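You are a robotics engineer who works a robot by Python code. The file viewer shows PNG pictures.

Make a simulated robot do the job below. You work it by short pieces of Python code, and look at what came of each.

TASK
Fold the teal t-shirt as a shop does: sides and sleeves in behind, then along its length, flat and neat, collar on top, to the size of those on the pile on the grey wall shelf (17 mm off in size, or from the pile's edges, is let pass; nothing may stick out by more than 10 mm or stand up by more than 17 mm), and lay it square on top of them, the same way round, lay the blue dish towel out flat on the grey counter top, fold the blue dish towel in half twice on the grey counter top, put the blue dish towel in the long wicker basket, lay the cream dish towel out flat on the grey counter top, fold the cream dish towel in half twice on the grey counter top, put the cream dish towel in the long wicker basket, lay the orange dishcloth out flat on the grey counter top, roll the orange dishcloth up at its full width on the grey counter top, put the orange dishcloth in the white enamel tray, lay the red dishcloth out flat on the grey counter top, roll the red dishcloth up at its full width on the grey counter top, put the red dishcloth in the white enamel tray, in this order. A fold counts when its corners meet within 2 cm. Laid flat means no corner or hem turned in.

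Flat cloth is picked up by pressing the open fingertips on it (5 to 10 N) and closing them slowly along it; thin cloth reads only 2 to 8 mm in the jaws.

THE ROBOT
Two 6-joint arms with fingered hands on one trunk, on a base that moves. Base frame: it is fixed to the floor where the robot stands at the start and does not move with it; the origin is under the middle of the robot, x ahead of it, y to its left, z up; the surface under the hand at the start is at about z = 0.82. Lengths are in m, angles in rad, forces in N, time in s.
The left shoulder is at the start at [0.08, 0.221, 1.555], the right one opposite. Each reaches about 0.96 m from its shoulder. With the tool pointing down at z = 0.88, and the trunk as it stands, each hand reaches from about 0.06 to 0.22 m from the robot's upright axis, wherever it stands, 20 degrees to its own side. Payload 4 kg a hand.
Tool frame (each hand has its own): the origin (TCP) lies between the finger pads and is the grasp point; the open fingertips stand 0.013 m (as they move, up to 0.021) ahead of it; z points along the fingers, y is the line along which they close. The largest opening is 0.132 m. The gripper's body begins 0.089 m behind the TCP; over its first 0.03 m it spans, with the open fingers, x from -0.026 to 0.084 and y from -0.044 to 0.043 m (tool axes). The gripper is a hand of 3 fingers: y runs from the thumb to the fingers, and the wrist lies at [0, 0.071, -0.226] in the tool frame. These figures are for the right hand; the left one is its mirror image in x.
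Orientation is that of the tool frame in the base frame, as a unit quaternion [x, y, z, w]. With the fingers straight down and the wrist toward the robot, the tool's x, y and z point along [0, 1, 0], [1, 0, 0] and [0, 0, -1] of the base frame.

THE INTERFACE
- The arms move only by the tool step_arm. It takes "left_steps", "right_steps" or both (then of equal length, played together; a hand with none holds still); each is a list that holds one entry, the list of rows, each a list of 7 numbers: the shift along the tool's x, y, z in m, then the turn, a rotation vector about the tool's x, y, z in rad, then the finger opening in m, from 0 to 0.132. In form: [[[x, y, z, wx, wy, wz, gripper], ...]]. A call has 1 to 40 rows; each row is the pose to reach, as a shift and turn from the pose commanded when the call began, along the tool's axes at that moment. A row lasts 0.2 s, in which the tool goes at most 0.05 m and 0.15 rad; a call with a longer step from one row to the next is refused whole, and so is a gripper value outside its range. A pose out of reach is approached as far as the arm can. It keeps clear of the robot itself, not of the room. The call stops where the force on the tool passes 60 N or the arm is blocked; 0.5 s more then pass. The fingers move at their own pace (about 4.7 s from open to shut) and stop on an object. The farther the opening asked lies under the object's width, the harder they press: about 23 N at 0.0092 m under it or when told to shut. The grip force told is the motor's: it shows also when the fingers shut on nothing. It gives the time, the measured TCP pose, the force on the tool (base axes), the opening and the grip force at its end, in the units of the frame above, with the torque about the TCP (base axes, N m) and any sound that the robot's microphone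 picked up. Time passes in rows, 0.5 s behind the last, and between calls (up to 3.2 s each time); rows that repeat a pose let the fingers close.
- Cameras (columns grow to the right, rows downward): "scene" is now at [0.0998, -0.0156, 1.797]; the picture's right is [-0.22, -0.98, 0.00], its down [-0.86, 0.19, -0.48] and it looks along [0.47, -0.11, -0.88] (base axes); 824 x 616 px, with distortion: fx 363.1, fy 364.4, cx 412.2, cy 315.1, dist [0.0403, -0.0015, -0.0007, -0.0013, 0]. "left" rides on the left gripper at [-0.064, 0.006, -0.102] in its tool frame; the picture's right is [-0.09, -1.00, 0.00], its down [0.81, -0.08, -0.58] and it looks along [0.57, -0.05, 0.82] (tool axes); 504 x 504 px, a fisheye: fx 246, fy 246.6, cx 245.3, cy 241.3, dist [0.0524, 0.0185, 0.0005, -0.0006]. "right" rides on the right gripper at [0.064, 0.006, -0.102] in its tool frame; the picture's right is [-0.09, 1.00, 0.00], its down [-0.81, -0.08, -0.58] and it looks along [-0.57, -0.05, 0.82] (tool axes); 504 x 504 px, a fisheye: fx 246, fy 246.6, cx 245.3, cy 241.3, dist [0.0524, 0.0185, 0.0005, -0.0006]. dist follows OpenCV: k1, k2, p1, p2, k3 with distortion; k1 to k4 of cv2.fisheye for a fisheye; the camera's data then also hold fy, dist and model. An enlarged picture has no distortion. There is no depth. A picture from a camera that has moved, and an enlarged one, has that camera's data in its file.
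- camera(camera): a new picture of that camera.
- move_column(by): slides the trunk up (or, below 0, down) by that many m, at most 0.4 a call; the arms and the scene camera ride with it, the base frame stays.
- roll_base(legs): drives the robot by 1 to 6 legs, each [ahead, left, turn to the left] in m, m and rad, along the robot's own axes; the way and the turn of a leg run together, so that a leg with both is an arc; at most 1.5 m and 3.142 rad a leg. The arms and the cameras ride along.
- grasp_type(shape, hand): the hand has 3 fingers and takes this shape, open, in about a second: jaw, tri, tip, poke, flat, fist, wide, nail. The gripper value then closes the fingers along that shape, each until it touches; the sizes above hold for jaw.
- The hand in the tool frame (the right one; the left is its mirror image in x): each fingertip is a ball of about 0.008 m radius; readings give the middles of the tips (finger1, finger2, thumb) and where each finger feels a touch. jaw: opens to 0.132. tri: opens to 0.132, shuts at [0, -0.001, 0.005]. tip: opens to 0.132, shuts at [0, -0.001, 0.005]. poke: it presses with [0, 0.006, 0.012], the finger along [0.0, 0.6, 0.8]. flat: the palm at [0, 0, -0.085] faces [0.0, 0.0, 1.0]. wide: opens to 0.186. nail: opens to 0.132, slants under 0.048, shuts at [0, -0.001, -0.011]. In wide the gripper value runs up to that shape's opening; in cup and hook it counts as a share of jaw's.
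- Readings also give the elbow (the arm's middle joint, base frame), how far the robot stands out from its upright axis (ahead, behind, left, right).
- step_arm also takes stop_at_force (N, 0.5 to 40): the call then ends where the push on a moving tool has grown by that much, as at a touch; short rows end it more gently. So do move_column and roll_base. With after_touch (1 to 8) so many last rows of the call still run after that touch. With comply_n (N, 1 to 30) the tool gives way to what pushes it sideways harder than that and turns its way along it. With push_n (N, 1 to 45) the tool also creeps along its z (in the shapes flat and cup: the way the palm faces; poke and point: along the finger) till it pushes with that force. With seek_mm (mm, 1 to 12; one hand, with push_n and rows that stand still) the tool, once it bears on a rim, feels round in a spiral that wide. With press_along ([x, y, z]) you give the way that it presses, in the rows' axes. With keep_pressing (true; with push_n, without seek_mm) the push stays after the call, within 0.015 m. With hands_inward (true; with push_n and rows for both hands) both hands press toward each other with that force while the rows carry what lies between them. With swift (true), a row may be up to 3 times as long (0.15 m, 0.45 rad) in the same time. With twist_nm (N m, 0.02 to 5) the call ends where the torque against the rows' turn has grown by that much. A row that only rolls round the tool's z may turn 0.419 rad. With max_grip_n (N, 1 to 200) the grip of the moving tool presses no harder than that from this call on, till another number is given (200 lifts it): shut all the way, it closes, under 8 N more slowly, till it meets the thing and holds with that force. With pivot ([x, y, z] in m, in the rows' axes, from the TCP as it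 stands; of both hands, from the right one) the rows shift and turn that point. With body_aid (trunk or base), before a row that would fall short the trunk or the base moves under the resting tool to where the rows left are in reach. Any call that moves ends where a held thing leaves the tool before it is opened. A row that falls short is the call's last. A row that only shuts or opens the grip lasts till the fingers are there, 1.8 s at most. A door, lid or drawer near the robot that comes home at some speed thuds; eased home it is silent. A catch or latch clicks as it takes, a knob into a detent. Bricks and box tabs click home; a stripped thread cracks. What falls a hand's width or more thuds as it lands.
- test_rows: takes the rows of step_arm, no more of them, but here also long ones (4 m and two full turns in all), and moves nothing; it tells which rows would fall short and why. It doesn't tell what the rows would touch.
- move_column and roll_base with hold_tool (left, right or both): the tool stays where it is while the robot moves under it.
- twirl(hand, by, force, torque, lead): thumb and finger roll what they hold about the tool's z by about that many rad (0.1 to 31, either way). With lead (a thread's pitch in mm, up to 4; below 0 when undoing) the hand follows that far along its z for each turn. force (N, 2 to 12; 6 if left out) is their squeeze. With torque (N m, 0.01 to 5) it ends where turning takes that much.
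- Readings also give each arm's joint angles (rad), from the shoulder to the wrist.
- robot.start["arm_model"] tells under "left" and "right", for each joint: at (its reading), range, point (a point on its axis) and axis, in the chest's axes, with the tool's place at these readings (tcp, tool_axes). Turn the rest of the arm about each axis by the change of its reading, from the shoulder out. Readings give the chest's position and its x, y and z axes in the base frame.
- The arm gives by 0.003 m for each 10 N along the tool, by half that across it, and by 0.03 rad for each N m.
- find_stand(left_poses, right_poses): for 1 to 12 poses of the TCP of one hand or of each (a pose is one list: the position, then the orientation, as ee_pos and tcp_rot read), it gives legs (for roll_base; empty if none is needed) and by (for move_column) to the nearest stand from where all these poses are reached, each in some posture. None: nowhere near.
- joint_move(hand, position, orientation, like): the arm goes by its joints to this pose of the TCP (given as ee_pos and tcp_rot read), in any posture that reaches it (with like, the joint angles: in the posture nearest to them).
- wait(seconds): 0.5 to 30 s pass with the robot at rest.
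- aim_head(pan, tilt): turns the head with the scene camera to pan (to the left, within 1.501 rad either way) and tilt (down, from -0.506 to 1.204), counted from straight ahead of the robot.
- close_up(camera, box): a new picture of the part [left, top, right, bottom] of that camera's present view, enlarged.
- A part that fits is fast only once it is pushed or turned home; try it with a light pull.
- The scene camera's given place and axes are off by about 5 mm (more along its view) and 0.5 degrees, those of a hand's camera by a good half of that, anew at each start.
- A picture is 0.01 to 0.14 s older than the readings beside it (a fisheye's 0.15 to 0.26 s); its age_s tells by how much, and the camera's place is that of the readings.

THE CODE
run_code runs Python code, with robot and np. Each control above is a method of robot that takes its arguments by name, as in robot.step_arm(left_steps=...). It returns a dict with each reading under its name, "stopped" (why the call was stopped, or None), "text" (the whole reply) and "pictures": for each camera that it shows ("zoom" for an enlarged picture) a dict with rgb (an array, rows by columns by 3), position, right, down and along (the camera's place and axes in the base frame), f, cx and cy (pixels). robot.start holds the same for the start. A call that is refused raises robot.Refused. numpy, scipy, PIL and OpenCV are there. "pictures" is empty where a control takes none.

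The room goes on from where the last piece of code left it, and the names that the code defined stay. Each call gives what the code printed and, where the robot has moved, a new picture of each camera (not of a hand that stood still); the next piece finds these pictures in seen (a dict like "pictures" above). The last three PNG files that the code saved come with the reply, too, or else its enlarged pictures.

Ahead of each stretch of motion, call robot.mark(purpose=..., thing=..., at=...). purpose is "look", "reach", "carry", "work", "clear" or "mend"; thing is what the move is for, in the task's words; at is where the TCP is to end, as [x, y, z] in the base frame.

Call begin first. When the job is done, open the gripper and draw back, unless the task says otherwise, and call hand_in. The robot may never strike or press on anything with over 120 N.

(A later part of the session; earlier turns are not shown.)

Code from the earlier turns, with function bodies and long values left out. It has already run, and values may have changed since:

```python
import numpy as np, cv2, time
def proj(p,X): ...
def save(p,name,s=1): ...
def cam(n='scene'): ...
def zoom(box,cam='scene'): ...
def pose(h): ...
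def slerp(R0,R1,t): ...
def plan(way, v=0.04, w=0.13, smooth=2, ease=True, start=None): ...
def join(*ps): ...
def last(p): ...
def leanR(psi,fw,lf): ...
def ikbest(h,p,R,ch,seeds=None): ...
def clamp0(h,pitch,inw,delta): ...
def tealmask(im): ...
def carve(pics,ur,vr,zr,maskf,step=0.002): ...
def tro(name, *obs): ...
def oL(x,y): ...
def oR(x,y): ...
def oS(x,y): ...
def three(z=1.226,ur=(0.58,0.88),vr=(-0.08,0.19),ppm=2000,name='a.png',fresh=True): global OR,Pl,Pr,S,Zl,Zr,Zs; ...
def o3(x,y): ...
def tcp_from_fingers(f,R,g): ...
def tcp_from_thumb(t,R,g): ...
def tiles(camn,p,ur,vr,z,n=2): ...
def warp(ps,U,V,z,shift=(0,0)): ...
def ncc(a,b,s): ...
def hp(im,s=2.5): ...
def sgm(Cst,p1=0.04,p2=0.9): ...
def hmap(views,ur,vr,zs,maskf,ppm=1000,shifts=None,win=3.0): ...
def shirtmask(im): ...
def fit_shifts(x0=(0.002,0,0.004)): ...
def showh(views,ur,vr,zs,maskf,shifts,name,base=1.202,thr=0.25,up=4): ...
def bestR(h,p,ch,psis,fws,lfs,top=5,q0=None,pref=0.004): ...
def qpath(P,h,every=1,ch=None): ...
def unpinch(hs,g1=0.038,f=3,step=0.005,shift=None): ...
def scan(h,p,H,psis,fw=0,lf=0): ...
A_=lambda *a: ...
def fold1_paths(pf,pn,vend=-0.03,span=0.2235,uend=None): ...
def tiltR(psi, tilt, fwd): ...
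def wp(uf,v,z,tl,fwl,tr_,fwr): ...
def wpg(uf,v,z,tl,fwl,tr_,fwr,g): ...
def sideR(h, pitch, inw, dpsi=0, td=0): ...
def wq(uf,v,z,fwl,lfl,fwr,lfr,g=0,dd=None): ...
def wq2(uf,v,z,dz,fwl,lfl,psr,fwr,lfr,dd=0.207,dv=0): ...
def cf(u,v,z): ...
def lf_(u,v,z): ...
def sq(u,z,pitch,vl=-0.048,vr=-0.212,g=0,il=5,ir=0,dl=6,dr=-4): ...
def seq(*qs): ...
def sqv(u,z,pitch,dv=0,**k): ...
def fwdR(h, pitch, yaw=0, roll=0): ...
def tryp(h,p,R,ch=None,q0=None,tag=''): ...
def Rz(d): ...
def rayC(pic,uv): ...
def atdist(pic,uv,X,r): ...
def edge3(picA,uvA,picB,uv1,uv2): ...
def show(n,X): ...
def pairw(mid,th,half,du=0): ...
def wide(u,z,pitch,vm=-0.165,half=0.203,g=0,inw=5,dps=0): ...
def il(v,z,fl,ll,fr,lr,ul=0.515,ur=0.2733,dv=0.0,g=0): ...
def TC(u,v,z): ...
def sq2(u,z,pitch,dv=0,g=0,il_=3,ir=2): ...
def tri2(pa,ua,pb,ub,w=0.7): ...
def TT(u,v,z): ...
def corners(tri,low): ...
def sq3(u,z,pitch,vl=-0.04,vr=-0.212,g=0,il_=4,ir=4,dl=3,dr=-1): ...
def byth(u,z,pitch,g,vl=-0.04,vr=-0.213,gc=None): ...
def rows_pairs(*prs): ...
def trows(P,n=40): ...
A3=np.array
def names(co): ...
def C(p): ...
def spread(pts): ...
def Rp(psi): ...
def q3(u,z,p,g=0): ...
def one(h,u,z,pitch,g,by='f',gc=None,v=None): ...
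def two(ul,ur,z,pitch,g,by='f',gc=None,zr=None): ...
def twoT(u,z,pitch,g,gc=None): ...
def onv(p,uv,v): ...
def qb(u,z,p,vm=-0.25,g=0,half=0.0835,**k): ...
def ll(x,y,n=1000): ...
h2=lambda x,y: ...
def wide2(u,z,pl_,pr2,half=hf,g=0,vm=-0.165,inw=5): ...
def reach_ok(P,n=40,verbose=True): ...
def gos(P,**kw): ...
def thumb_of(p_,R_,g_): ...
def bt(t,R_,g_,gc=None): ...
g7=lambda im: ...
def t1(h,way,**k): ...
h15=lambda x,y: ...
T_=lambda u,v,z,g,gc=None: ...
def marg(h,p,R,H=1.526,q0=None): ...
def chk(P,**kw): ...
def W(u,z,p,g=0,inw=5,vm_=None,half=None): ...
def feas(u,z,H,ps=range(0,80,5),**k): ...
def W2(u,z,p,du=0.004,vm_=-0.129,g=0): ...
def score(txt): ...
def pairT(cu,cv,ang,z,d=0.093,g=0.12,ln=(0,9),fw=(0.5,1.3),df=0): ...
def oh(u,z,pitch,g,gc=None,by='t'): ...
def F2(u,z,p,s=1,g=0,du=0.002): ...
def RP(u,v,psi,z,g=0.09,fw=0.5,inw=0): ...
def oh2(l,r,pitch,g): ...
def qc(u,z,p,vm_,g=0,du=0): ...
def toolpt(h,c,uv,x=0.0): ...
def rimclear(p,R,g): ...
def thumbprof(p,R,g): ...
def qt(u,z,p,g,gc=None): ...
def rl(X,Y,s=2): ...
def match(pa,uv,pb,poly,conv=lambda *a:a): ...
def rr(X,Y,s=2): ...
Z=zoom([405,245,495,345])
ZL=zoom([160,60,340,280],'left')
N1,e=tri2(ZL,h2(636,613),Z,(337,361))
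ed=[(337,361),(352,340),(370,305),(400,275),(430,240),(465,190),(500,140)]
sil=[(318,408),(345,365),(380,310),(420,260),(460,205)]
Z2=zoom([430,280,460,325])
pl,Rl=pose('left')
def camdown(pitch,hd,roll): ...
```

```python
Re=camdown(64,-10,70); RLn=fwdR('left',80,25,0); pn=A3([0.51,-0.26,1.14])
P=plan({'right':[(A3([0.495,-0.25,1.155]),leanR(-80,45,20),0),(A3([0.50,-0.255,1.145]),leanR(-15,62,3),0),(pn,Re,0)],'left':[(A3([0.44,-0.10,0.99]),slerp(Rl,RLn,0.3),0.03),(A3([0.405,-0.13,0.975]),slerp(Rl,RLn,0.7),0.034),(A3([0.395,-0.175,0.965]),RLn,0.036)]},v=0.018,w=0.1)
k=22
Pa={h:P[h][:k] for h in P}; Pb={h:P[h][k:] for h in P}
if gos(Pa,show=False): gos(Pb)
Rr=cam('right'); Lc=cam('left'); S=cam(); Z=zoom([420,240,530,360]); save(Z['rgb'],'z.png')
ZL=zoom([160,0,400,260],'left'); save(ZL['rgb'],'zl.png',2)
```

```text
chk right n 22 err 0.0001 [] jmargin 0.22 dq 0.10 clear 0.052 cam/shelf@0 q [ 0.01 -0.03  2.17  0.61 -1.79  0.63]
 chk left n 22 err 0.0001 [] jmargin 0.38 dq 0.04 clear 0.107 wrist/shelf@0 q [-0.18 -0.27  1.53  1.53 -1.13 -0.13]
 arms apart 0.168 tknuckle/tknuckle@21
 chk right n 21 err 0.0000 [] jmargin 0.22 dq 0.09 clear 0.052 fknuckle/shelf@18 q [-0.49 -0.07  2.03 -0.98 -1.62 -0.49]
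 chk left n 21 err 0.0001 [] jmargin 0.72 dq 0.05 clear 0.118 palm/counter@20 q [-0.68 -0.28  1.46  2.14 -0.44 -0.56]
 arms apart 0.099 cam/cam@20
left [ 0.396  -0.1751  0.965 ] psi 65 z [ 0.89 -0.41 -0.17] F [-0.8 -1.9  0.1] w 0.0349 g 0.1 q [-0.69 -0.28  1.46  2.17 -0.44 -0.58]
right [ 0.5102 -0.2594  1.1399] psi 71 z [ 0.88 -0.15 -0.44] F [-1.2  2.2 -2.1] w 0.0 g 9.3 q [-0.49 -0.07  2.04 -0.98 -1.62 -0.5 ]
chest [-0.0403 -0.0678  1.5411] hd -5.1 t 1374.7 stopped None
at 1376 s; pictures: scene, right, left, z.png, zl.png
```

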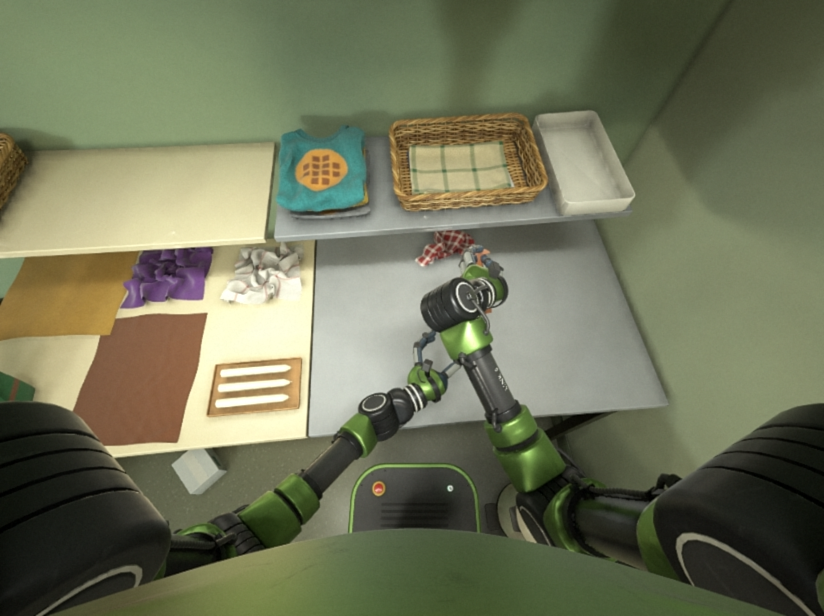

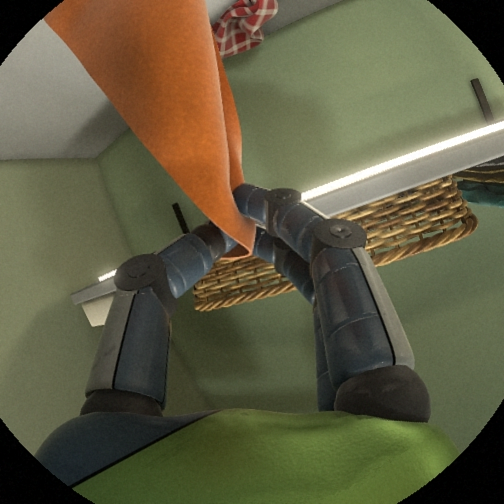

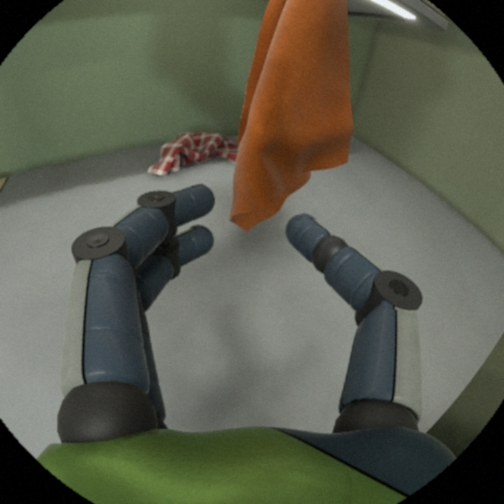

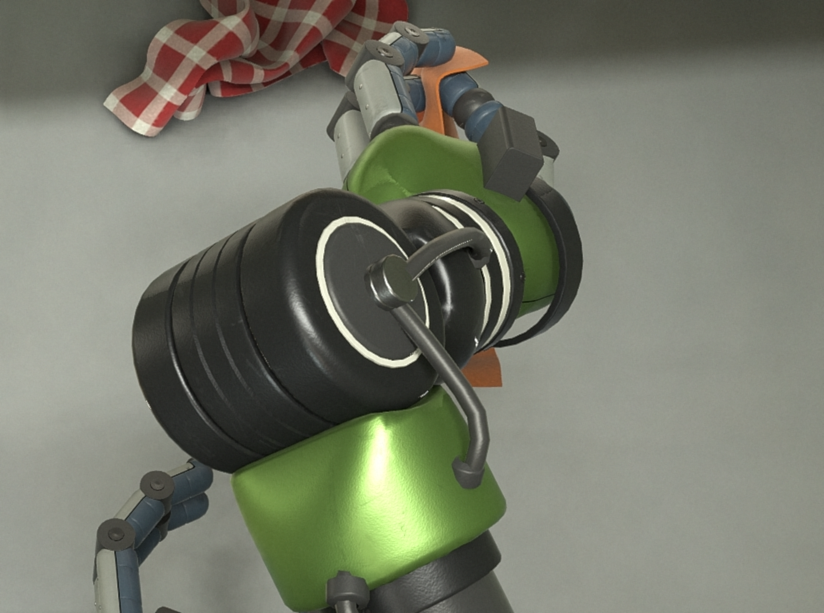

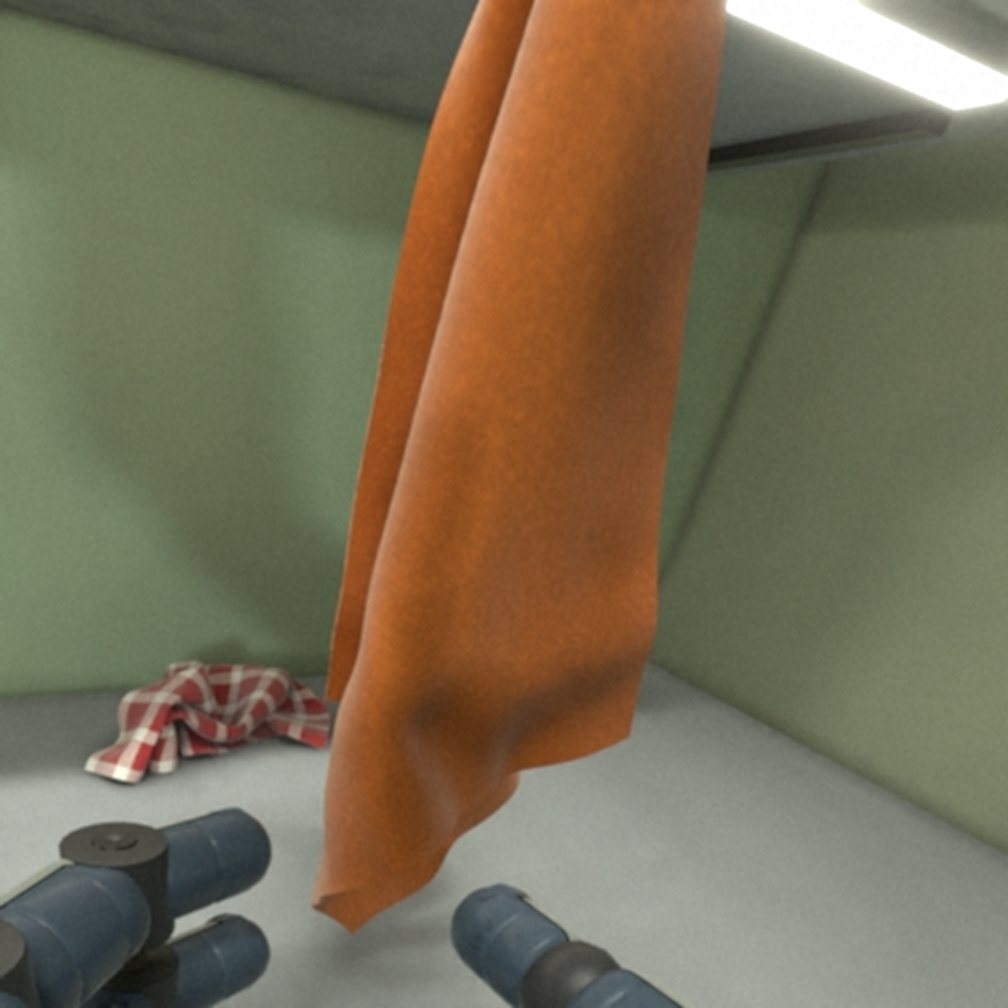

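```python
pr,Rr_=pose('right')
N1,e=tri2(ZL,h2(629,738),Z,(501,386)); print(N1,e,np.linalg.norm(N1-pr))
Z2=zoom([470,295,505,325]); save(Z2['rgb'],'z2.png')
for uv in [(590,752),(560,762)]: print(match(ZL,h2(*uv),Z,[(501,386),(468,386),(440,386)]))
for uv in [(640,690),(655,630)]: print('edge',match(ZL,h2(*uv),Z,[(501,386),(499,362),(494,350),(480,300)]))
ZR=zoom([30,0,260,230],'right'); save(ZR['rgb'],'zr.png')
```

```text
[ 0.4624 -0.3143  0.9561] 0.003651367692290289 0.19774215840338644
(array([ 0.4632, -0.2976,  0.953 ]), np.float64(0.0))
(array([ 0.4662, -0.2888,  0.9488]), np.float64(0.0002))
edge (array([ 0.4659, -0.3123,  0.9721]), np.float64(0.0))
edge (array([ 0.4643, -0.3055,  0.9916]), np.float64(0.0004))
at 1379 s; pictures: z2.png, zr.png
```

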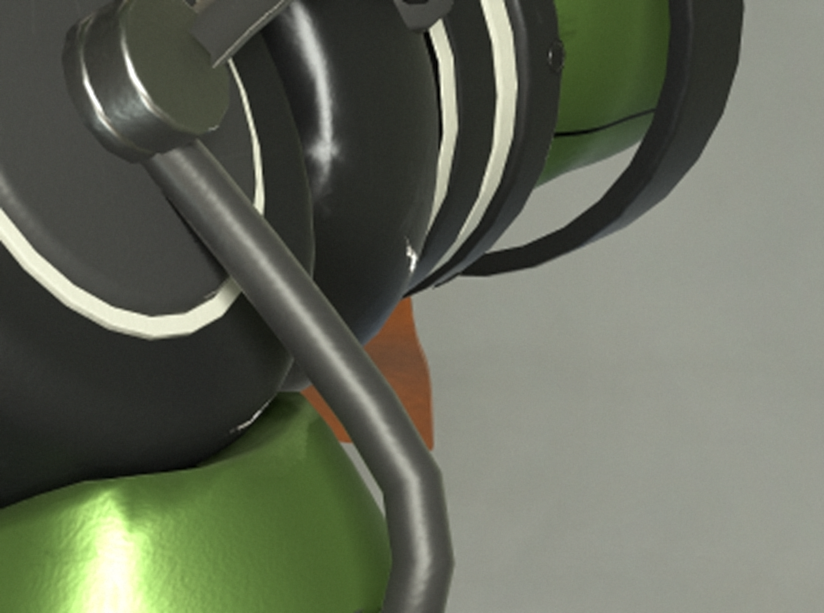

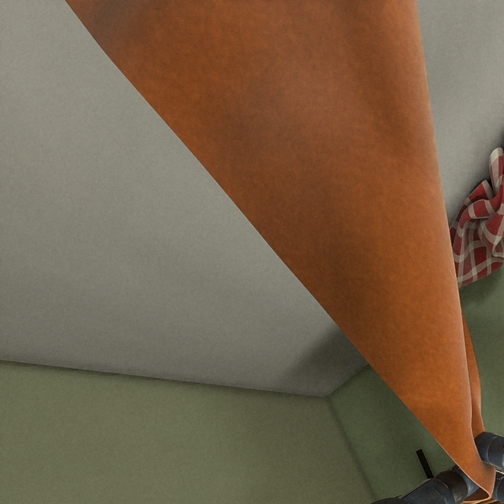

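```python
pl,Rl=pose('left'); pr,Rr_=pose('right')
for hd,pitch,roll in [(-85,38,0),(-90,30,10),(-75,45,15),(-80,40,25),(-95,30,20)]:
    Re=camdown(pitch,hd,roll); print('gravity in tool',np.round(Re.T@A3([0,0,-1]),2),'z',np.round(Re[:,2],2))
    RLn=fwdR('left',80,15,0); pn=A3([0.51,-0.27,1.115])
    P=plan({'right':[(A3([0.51,-0.265,1.13]),camdown(58,-45,35),0),(pn,Re,0)],'left':[(pl+A3([-0.005,0,-0.01]),slerp(Rl,RLn,0.5),0.036),(A3([0.385,-0.20,0.945]),RLn,0.036)]},v=0.018,w=0.1)
    print(hd,pitch,roll,chk(P),reach_ok(P))
```

```text
gravity in tool [ 0.   -0.62  0.79] z [ 0.05 -0.61 -0.79]
left hand would fall short: row 18, 19, 20, 21, 22, 23, 24, 25 (row 18: joint 4 at its end (1 is at the shoulder); short by 0.004 m and 0.017 rad; another posture of the arm reaches the last pose; with body_aid the robot looks for a place from which the rows are in reach)
right hand would fall short: row 9, 10, 11, 12, 13, 14, 1
-85 38 0  chk right n 25 err 0.0741 [7, 8, 9, 10, 11, 12, 13, 14, 15, 16, 17, 18, 19, 20, 21, 22, 23, 24] jmargin 0.00 dq 0.11 clear 0.001 fknuckle/shelf@18 q [-0.31  0.39  1.67  0.04 -2.01  1.72]
 chk left n 25 err 0.1827 [16, 17, 18, 19, 20, 21, 22, 23, 24] jmargin 0.00 dq 0.07 clear 0.093 palm/counter@24 q [-0.98 -0.19  1.27  2.86 -0.37 -1.71]
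 arms apart 0.097 cam/cam@1
 False
gravity in tool [ 0.09 -0.49  0.87] z [ 0.   -0.5  -0.87]
left hand would fall short: row 18, 19, 20, 21, 22, 23, 24, 25 (row 18: joint 4 at its end (1 is at the shoulder); short by 0.004 m and 0.017 rad; another posture of the arm reaches the last pose; with body_aid the robot looks for a place from which the rows are in reach)
right hand would fall short: row 9, 10, 11, 12, 13, 14, 1
-90 30 10  chk right n 25 err 0.0964 [7, 8, 9, 10, 11, 12, 13, 14, 15, 16, 17, 18, 19, 20, 21, 22, 23, 24] jmargin 0.00 dq 0.11 clear -0.016 cam/basket@24 q [-0.24  0.44  1.63  0.22 -2.01  1.69]
 chk left n 25 err 0.1827 [16, 17, 18, 19, 20, 21, 22, 23, 24] jmargin 0.00 dq 0.07 clear 0.093 palm/counter@24 q [-0.98 -0.19  1.27  2.86 -0.37 -1.71]
 arms apart 0.097 cam/cam@1
 False
gravity in tool [ 0.18 -0.68  0.71] z [ 0.18 -0.68 -0.71]
left hand would fall short: row 16, 17, 18, 19, 20, 21 (row 16: joint 4 at its end (1 is at the shoulder); short by 0.004 m and 0.017 rad; another posture of the arm reaches the last pose; with body_aid the robot looks for a place from which the rows are in reach)
right hand would fall short: row 9, 10, 11, 12, 13, 14, 15, 16, 1
-75 45 15  chk right n 21 err 0.0825 [7, 8, 9, 10, 11, 12, 13, 14, 15, 16, 17, 18, 19, 20] jmargin 0.00 dq 0.11 clear -0.009 fknuckle/shelf@20 q [-0.37  0.39  1.64 -0.12 -2.01  1.33]
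 chk left n 21 err 0.1827 [14, 15, 16, 17, 18, 19, 20] jmargin 0.00 dq 0.11 clear 0.093 palm/counter@20 q [-0.98 -0.19  1.27  2.86 -0.37 -1.71]
 arms apart 0.097 cam/cam@1
 False
gravity in tool [ 0.27 -0.58  0.77] z [ 0.11 -0.63 -0.77]
left hand would fall short: row 16, 17, 18, 19, 20, 21 (row 16: joint 4 at its end (1 is at the shoulder); short by 0.004 m and 0.017 rad; another posture of the arm reaches the last pose; with body_aid the robot looks for a place from which the rows are in reach)
right hand would fall short: row 9, 10, 11, 12, 13, 14, 15, 16, 1
-80 40 25  chk right n 21 err 0.1159 [7, 8, 9, 10, 11, 12, 13, 14, 15, 16, 17, 18, 19, 20] jmargin 0.00 dq 0.10 clear -0.019 cam/basket@20 q [-0.33  0.45  1.58 -0.04 -2.01  1.28]
 chk left n 21 err 0.1827 [15, 16, 17, 18, 19, 20] jmargin 0.00 dq 0.11 clear 0.093 palm/counter@20 q [-0.98 -0.19  1.27  2.86 -0.37 -1.71]
 arms apart 0.097 cam/cam@1
 False
gravity in tool [ 0.17 -0.47  0.87] z [-0.04 -0.5  -0.87]
left hand would fall short: row 18, 19, 20, 21, 22, 23, 24, 25 (row 18: joint 4 at its end (1 is at the shoulder); short by 0.003 m and 0.017 rad; another posture of the arm reaches the last pose; with body_aid the robot looks for a place from which the rows are in reach)
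right hand would fall short: row 9, 10, 11, 12, 13, 14, 1
-95 30 20  chk right n 25 err 0.1114 [7, 8, 9, 10, 11, 12, 13, 14, 15, 16, 17, 18, 19, 20, 21, 22, 23, 24] jmargin 0.00 dq 0.10 clear -0.022 cam/basket@21 q [-0.23  0.48  1.56  0.24 -2.01  1.64]
 chk left n 25 err 0.1827 [16, 17, 18, 19, 20, 21, 22, 23, 24] jmargin 0.00 dq 0.07 clear 0.093 palm/counter@24 q [-0.98 -0.19  1.27  2.86 -0.37 -1.71]
 arms apart 0.097 cam/cam@1
 False
at 1379 s; pictures: scene
```

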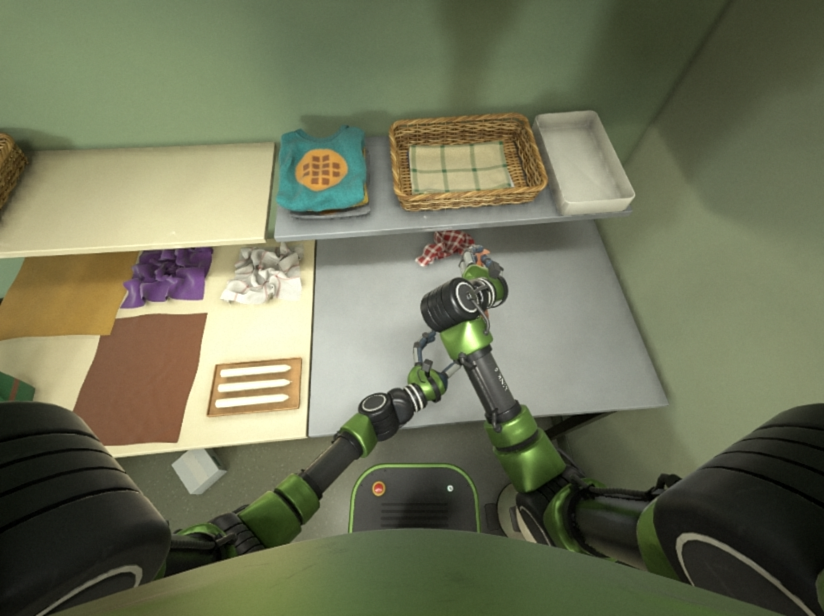

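```python
Re=Rz(-45)@leanR(-115,38,15); pn=A3([0.505,-0.225,1.16])
RLn=fwdR('left',70,26,0); kp=pn+Rz(-45)@A3([-0.062,-0.003,-0.137]); pre=kp-RLn[:,2]*0.06+A3([0,0,0.012])
P=plan({'right':[(A3([0.505,-0.255,1.15]),leanR(-15,65,0),0),(A3([0.505,-0.24,1.16]),Rz(-15)@leanR(-75,48,14),0),(A3([0.505,-0.23,1.16]),Rz(-32)@leanR(-105,41,15),0),(pn,Re,0)],
        'left':[(A3([0.39,-0.16,0.98]),slerp(Rl,RLn,0.3),0.036),(A3([0.39,-0.15,1.01]),slerp(Rl,RLn,0.7),0.036),(A3([0.395,-0.155,1.04]),RLn,0.036),(pre,RLn,0.036)]},v=0.018,w=0.1)
print(len(P['left']),np.round(kp,3),chk(P))
k=22
Pa={h:P[h][:k] for h in P}; Pb={h:P[h][k:] for h in P}; print(reach_ok(Pa))
```

```text
42 [ 0.459 -0.183  1.023]  chk right n 42 err 0.0001 [] jmargin 0.05 dq 0.19 clear 0.040 tknuckle/shelf@41 q [-0.41 -0.11  2.19 -0.33 -0.82  2.96]
 chk left n 42 err 0.0001 [] jmargin 0.65 dq 0.05 clear 0.118 palm/counter@0 q [-0.56 -0.36  1.91  1.1  -0.58  0.62]
 arms apart 0.072 cam/hand@41

True
at 1379 s; pictures: scene
```

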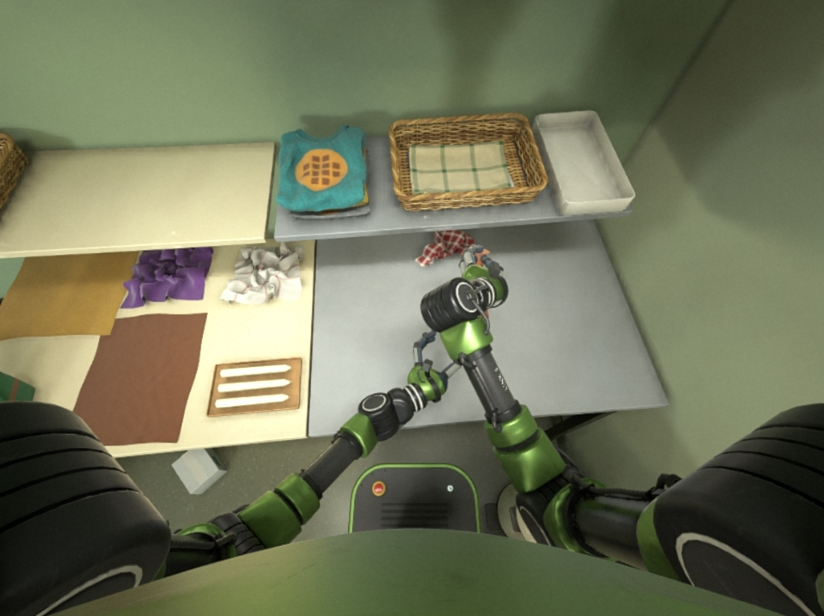

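```python
Re=Rz(-43)@leanR(-108,39,14)
P=plan({'right':[(A3([0.505,-0.255,1.15]),leanR(-15,65,0),0),(A3([0.505,-0.24,1.16]),Rz(-15)@leanR(-70,49,13),0),(A3([0.505,-0.23,1.16]),Rz(-31)@leanR(-98,42,14),0),(pn,Re,0)],
        'left':[(A3([0.39,-0.16,0.98]),slerp(Rl,RLn,0.3),0.036),(A3([0.385,-0.15,1.01]),slerp(Rl,RLn,0.7),0.036),(A3([0.39,-0.15,1.03]),RLn,0.036),(pre-A3([0.005,0,0.012]),RLn,0.036)]},v=0.018,w=0.1)
Pa={h:P[h][:k] for h in P}; Pb={h:P[h][k:] for h in P}
if gos(Pa,show=False): gos(Pb)
Rr=cam('right'); Lc=cam('left'); S=cam(); Z=zoom([405,240,505,350]); save(Z['rgb'],'z.png')
ZL=zoom([150,20,370,280],'left'); save(ZL['rgb'],'zl.png',2)
```

```text
chk right n 22 err 0.0001 [] jmargin 0.26 dq 0.08 clear 0.052 fknuckle/shelf@1 q [-0.09 -0.07  2.2   0.49 -1.59  0.8 ]
 chk left n 22 err 0.0001 [] jmargin 0.71 dq 0.04 clear 0.118 palm/counter@0 q [-0.63 -0.38  1.69  1.65 -0.44 -0.01]
 arms apart 0.098 cam/cam@0
 chk right n 18 err 0.0000 [] jmargin 0.29 dq 0.18 clear 0.040 tknuckle/shelf@17 q [-0.38 -0.11  2.2  -0.17 -0.85  2.71]
 chk left n 18 err 0.0001 [] jmargin 0.68 dq 0.05 clear 0.162 palm/counter@0 q [-0.58 -0.37  1.88  1.15 -0.55  0.57]
 arms apart 0.088 cam/hand@17
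left [ 0.404  -0.1593  1.0436] psi 64 z [ 0.84 -0.41 -0.34] F [-0.9 -1.5  0.2] w 0.0349 g 0.1 q [-0.58 -0.37  1.89  1.15 -0.55  0.57]
right [ 0.5047 -0.2247  1.1599] psi -143 z [ 0.61 -0.26 -0.75] F [-1.8  1.1 -2.4] w 0.0 g 9.5 q [-0.39 -0.12  2.21 -0.18 -0.84  2.72]
chest [-0.0405 -0.0677  1.5411] hd -5.1 t 1388.3 stopped None
at 1390 s; pictures: scene, right, left, z.png, zl.png
```

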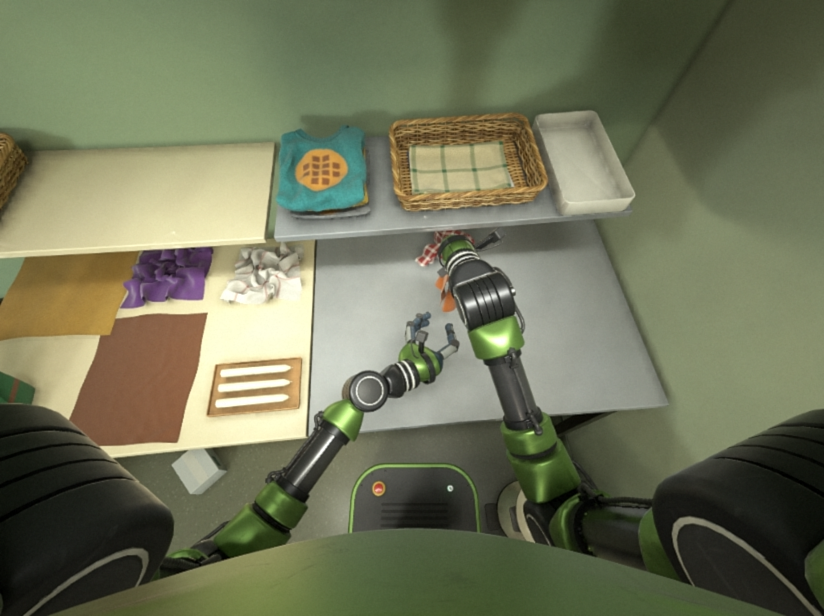

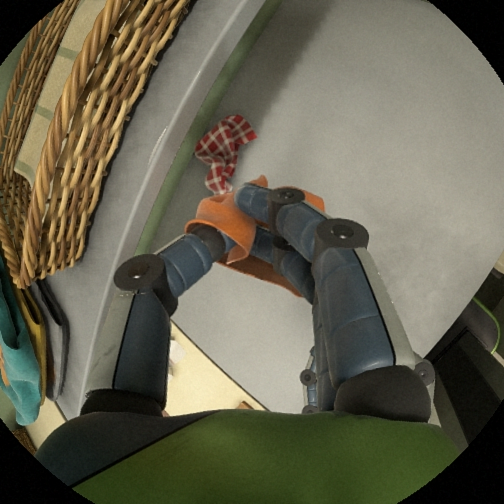

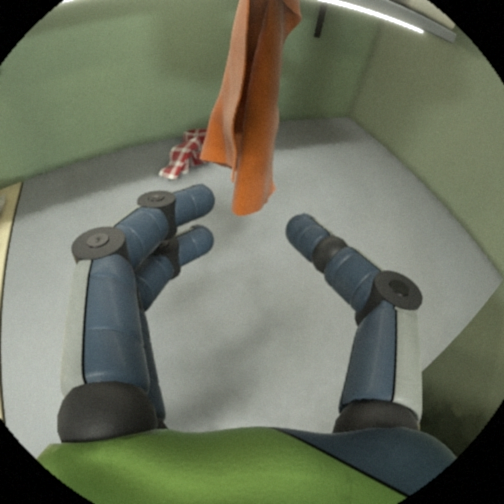

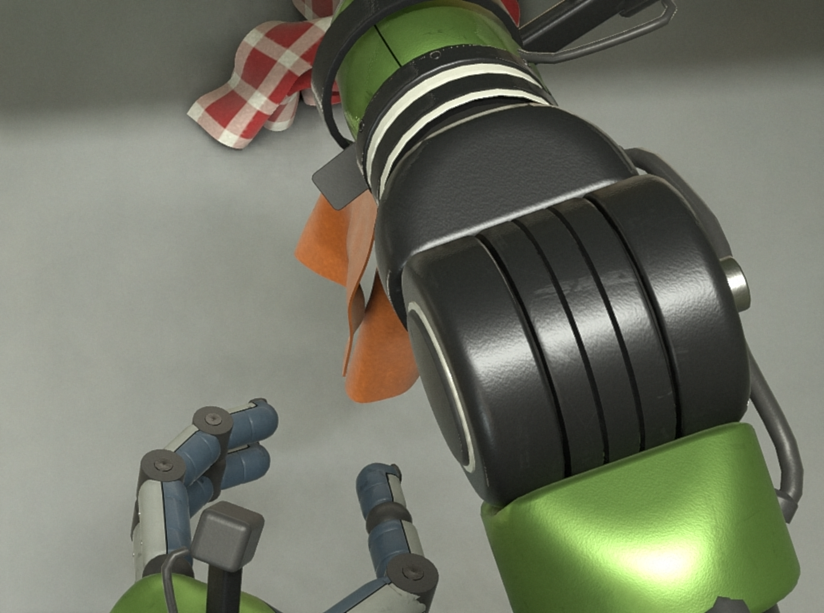

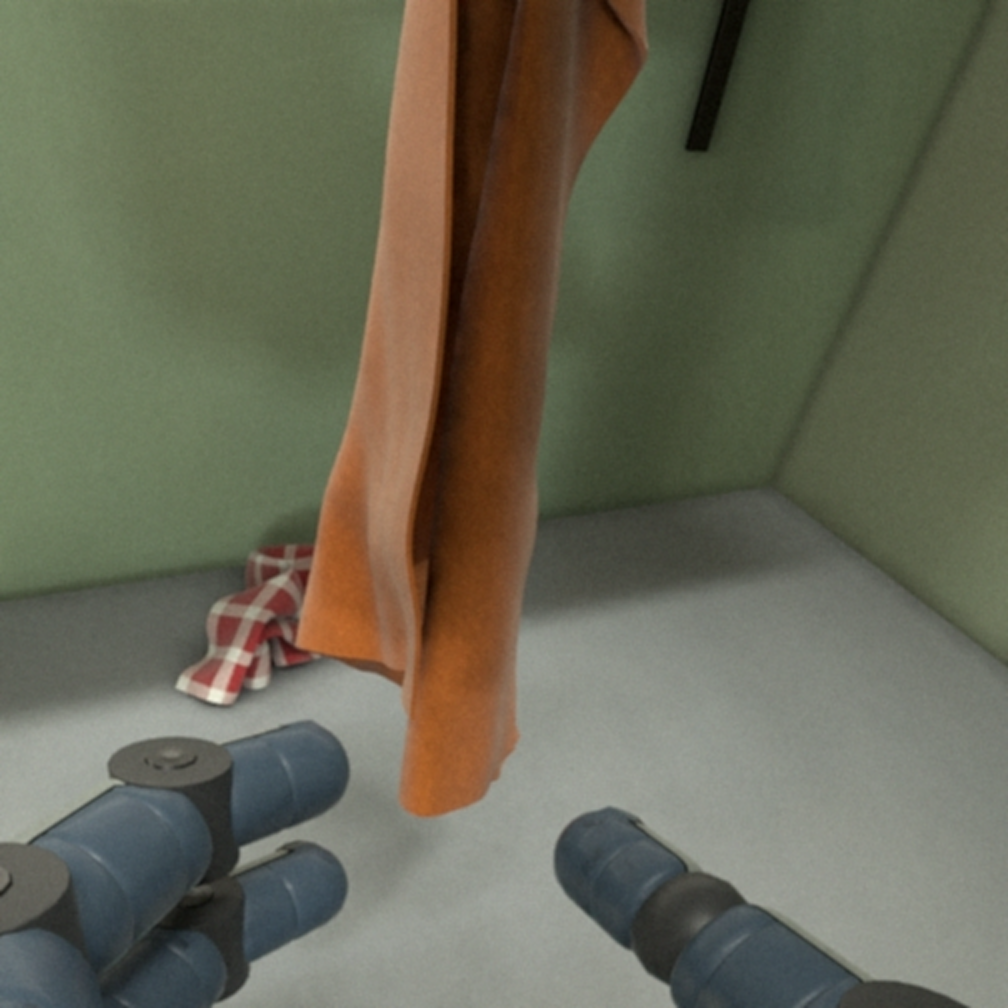

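```python
pr,Rr_=pose('right')
Lc=cam('left'); S=cam(); Z2=zoom([425,275,470,322]); save(Z2['rgb'],'z2.png')
ZL2=zoom([205,125,280,220],'left'); save(ZL2['rgb'],'zl2.png',2)
N1,e=tri2(ZL,h2(410,718),Z,(345,376)); print(N1,e,np.linalg.norm(N1-pr))
print('fold bottom',tri2(ZL,h2(425,816),Z,(362,402)))
print('far fold',tri2(ZL,h2(297,647),Z,(295,255)))
```

```text
[ 0.4637 -0.1827  1.0166] 0.0035273884160162247 0.1547859649708051
fold bottom (array([ 0.4832, -0.1999,  0.9506]), np.float64(0.0003342796091966705))
far fold (array([ 0.5454, -0.1753,  0.982 ]), np.float64(0.0011596302776764476))
at 1390 s; pictures: z2.png, zl2.png
```

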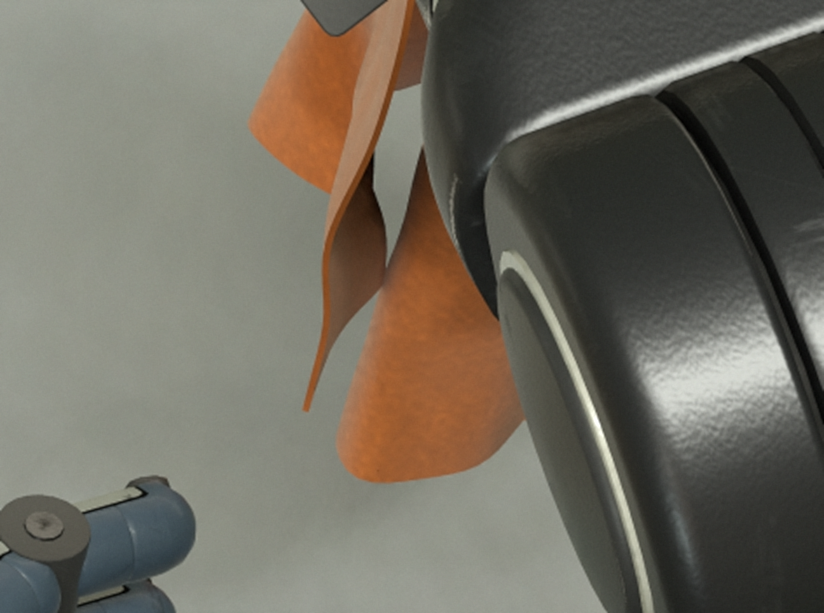

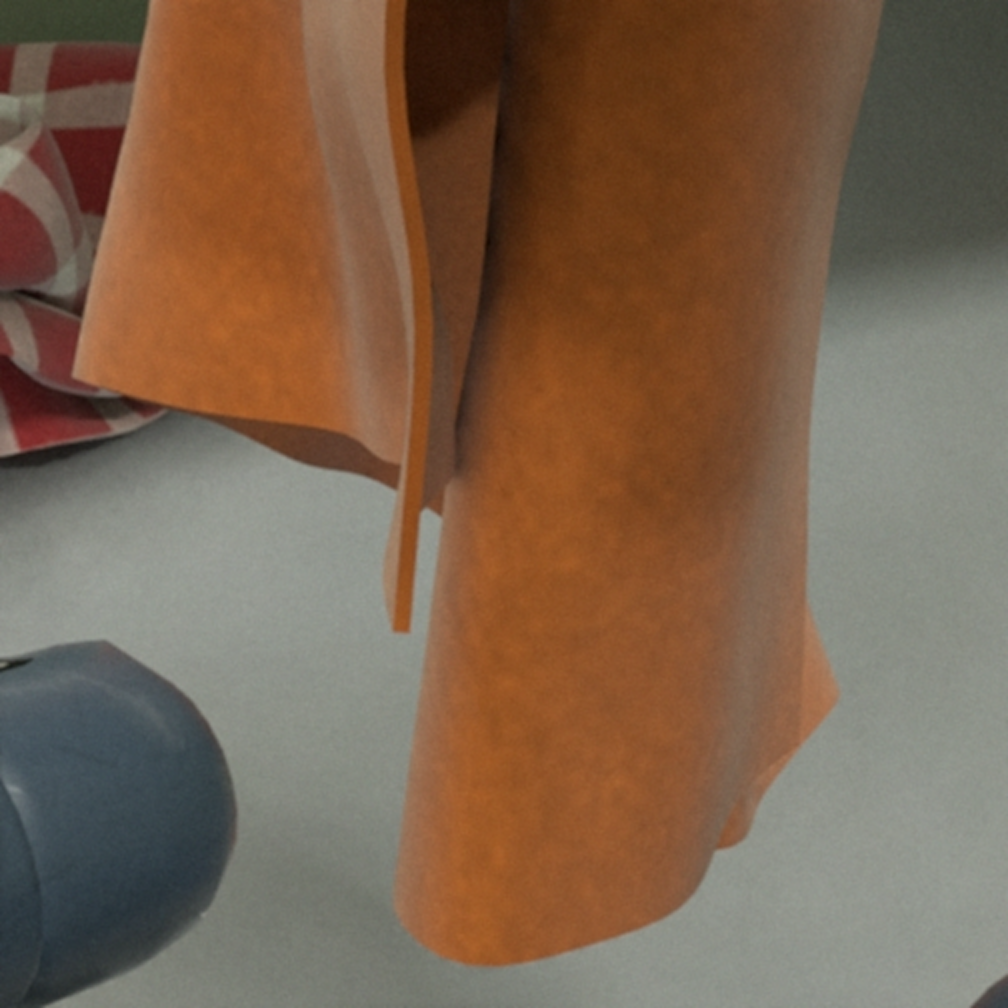

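```python
N1,e=tri2(ZL2,h2(401,631),Z2,(306,410)); print(N1,e)
ed=[(306,410),(322,345),(327,250),(360,175),(395,70)]
for uv in [(413,500),(424,330),(400,130)]: print('edge',match(ZL2,h2(*uv),Z2,ed))
print('hem',match(ZL2,h2(385,575),Z2,[(306,410),(335,335),(385,280)]),match(ZL2,h2(455,475),Z2,[(335,335),(385,280),(385,230)]))
for uv in [(500,800),(540,560),(570,330)]: print('nose',match(ZL2,h2(*uv),Z2,[(375,480),(395,380),(430,230),(445,150)]))
RLc=fwdR('left',70,22,0)
cp=N1+A3([0.0235,-0.008,0.0135]); tc=cp-RLc[:,2]*0.005; pre=tc-RLc[:,2]*0.038
gos(plan({'left':[(pre,RLc,0.02)]},v=0.01))
Lc=cam('left'); S=cam(); Z2=zoom([425,275,470,322]); save(Z2['rgb'],'z2.png')
ZL2=zoom([190,140,300,270],'left'); save(ZL2['rgb'],'zl2.png',2)
print(2*np.array(proj(ZL2,N1)),2*np.array(proj(ZL2,cp)))
```

```text
[ 0.4627 -0.1773  1.0201] 0.0022987888421100652
edge (array([ 0.453 , -0.1735,  1.04  ]), np.float64(0.0004))
edge (array([ 0.4546, -0.1746,  1.051 ]), np.float64(0.0001))
edge (array([ 0.4651, -0.1771,  1.0571]), np.float64(0.0001))
hem (array([ 0.5095, -0.1976,  0.9814]), np.float64(0.0001)) (array([ 0.4998, -0.1974,  1.0015]), np.float64(0.0027))
nose (array([ 0.4758, -0.1947,  0.984 ]), np.float64(0.0001))
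nose (array([ 0.4715, -0.1938,  1.0148]), np.float64(0.0002))
nose (array([ 0.4738, -0.1952,  1.0336]), np.float64(0.0001))
 chk left n 7 err 0.0001 [] jmargin 0.69 dq 0.02 clear 0.127 fknuckle/shelf@6 q [-0.56 -0.26  1.81  1.05 -0.52  0.69]
 arms apart 0.058 cam/palm@6
left [ 0.4482 -0.1696  1.0482] psi 68 z [ 0.87 -0.35 -0.34] F [-1.1 -1.6 -0.1] w 0.0194 g 0.0 q [-0.57 -0.27  1.83  1.03 -0.51  0.7 ]
right [ 0.5043 -0.225   1.1601] psi -143 z [ 0.61 -0.26 -0.75] F [-1.1  1.4 -2.4] w 0.0 g 8.7 q [-0.39 -0.12  2.21 -0.18 -0.84  2.71]
chest [-0.0404 -0.0679  1.5411] hd -5.1 t 1391.7 stopped None
[502.9601 762.9537] [509.3121 436.0415]
at 1392 s; pictures: scene, left, z2.png, zl2.png
```

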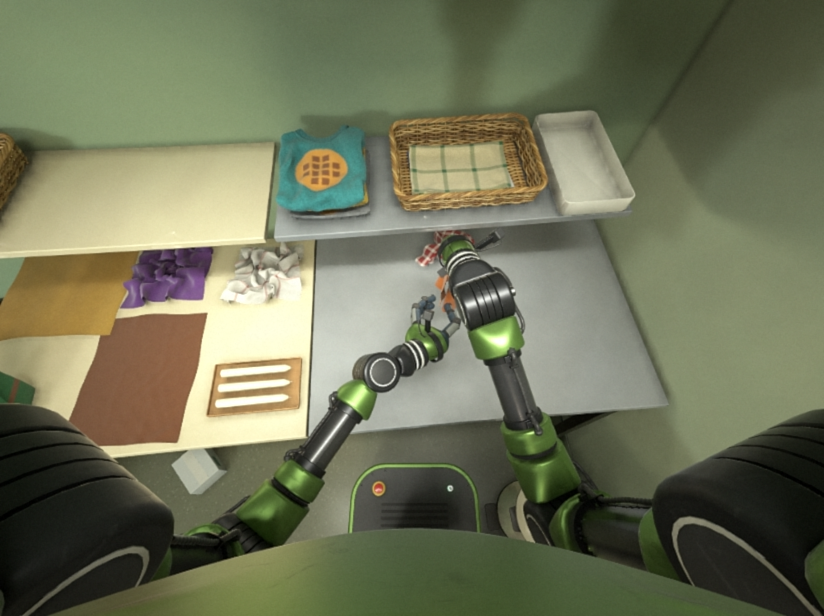

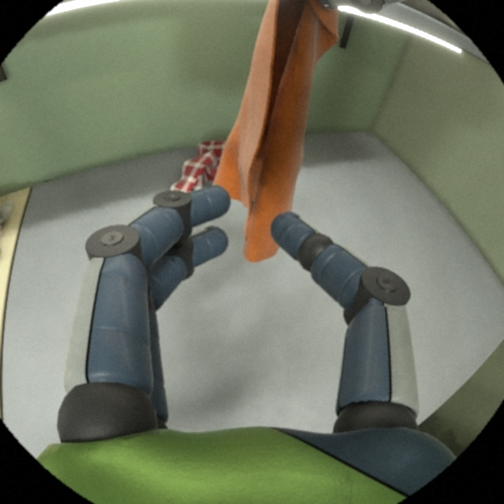

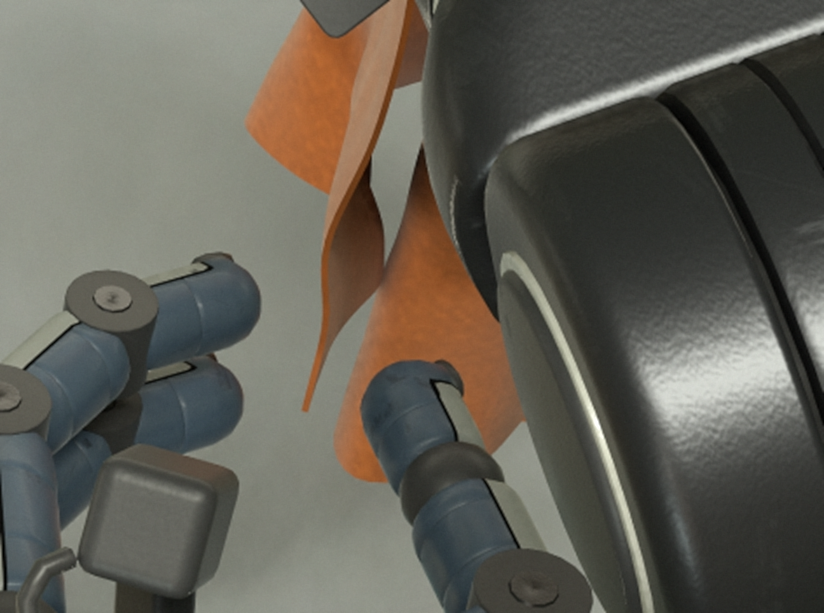

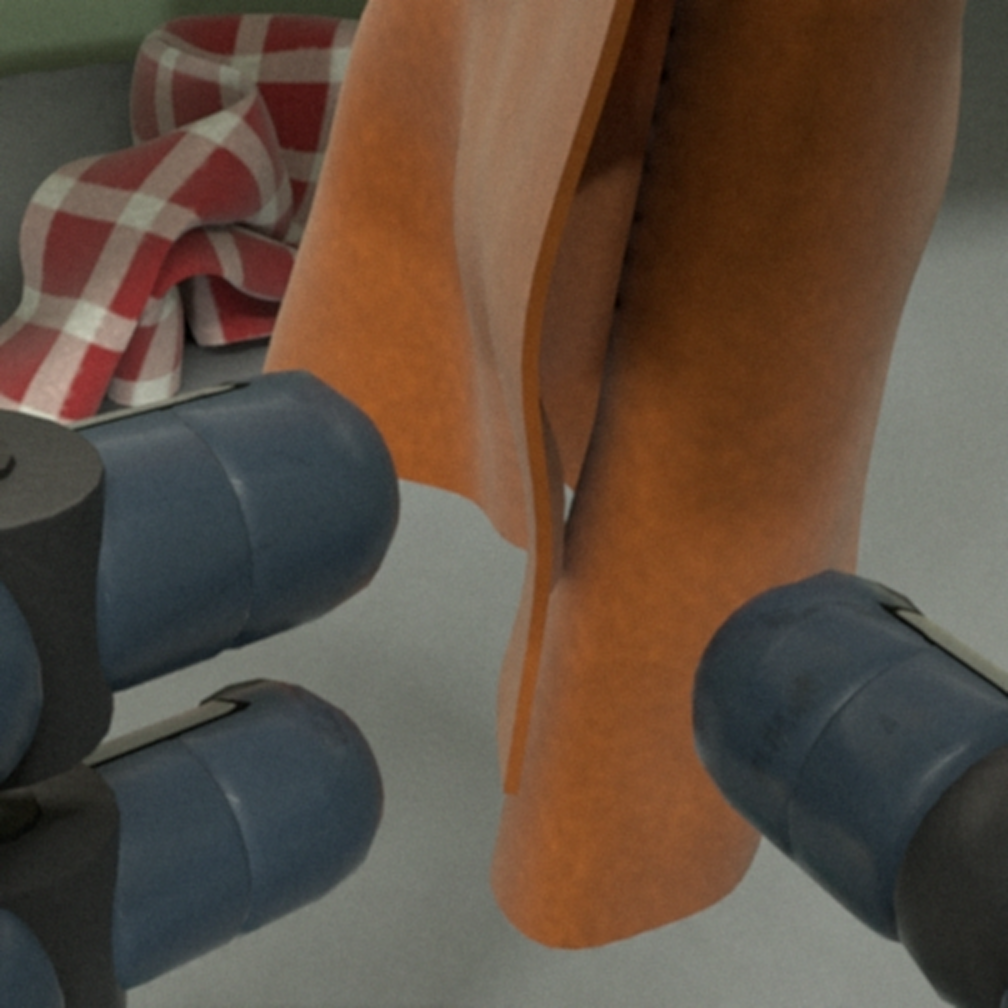

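```python
N1b,e=tri2(ZL2,h2(511,793),Z2,(305,410)); print(N1b,e)
for uv in [(535,650),(543,520),(533,350),(570,180)]: print('edge',match(ZL2,h2(*uv),Z2,[(305,410),(321,345),(325,250),(358,175),(393,70)]))
pl,Rl=pose('left'); print(np.round(Rl.T@(N1b-pl),4))
```

```text
[ 0.4621 -0.1771  1.0183] 0.0038631512496049045
edge (array([ 0.4537, -0.174 ,  1.0471]), np.float64(0.0001))
edge (array([ 0.4596, -0.1762,  1.0532]), np.float64(0.0))
edge (array([ 0.4661, -0.1769,  1.0626]), np.float64(0.0002))
edge (array([ 0.4595, -0.1749,  1.0809]), np.float64(0.0))
[ 0.0227 -0.002   0.0251]
at 1392 s; pictures: none, as the robot has not moved
```

```python
tc=pl+Rl@A3([0.001,0.0,0.035])
P=plan({'left':[(tc,RLc,0.02)]},v=0.008)
P['left']+=[(tc,RLc,g) for g in (0.012,0,0,0,0)]
gos(P)
Lc=cam('left'); S=cam(); Z2=zoom([425,270,470,317]); save(Z2['rgb'],'z2.png')
ZL2=zoom([180,130,330,300],'left'); save(ZL2['rgb'],'zl2.png')
```

```text
chk left n 12 err 0.0001 [] jmargin 0.75 dq 0.02 clear 0.110 fknuckle/shelf@6 q [-0.54 -0.18  1.7   1.11 -0.53  0.61]
 arms apart 0.056 cam/palm@4
left [ 0.479  -0.1819  1.0358] psi 68 z [ 0.87 -0.35 -0.34] F [-1.5 -1.7  0.2] w 0.0 g 8.8 q [-0.54 -0.18  1.71  1.11 -0.52  0.62]
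right [ 0.5044 -0.2251  1.16  ] psi -143 z [ 0.61 -0.26 -0.75] F [-1.7  1.2 -2.6] w 0.0 g 9.6 q [-0.39 -0.12  2.21 -0.18 -0.84  2.71]
chest [-0.0401 -0.068   1.5411] hd -5.1 t 1396.5 stopped None
at 1398 s; pictures: scene, left, z2.png, zl2.png
```

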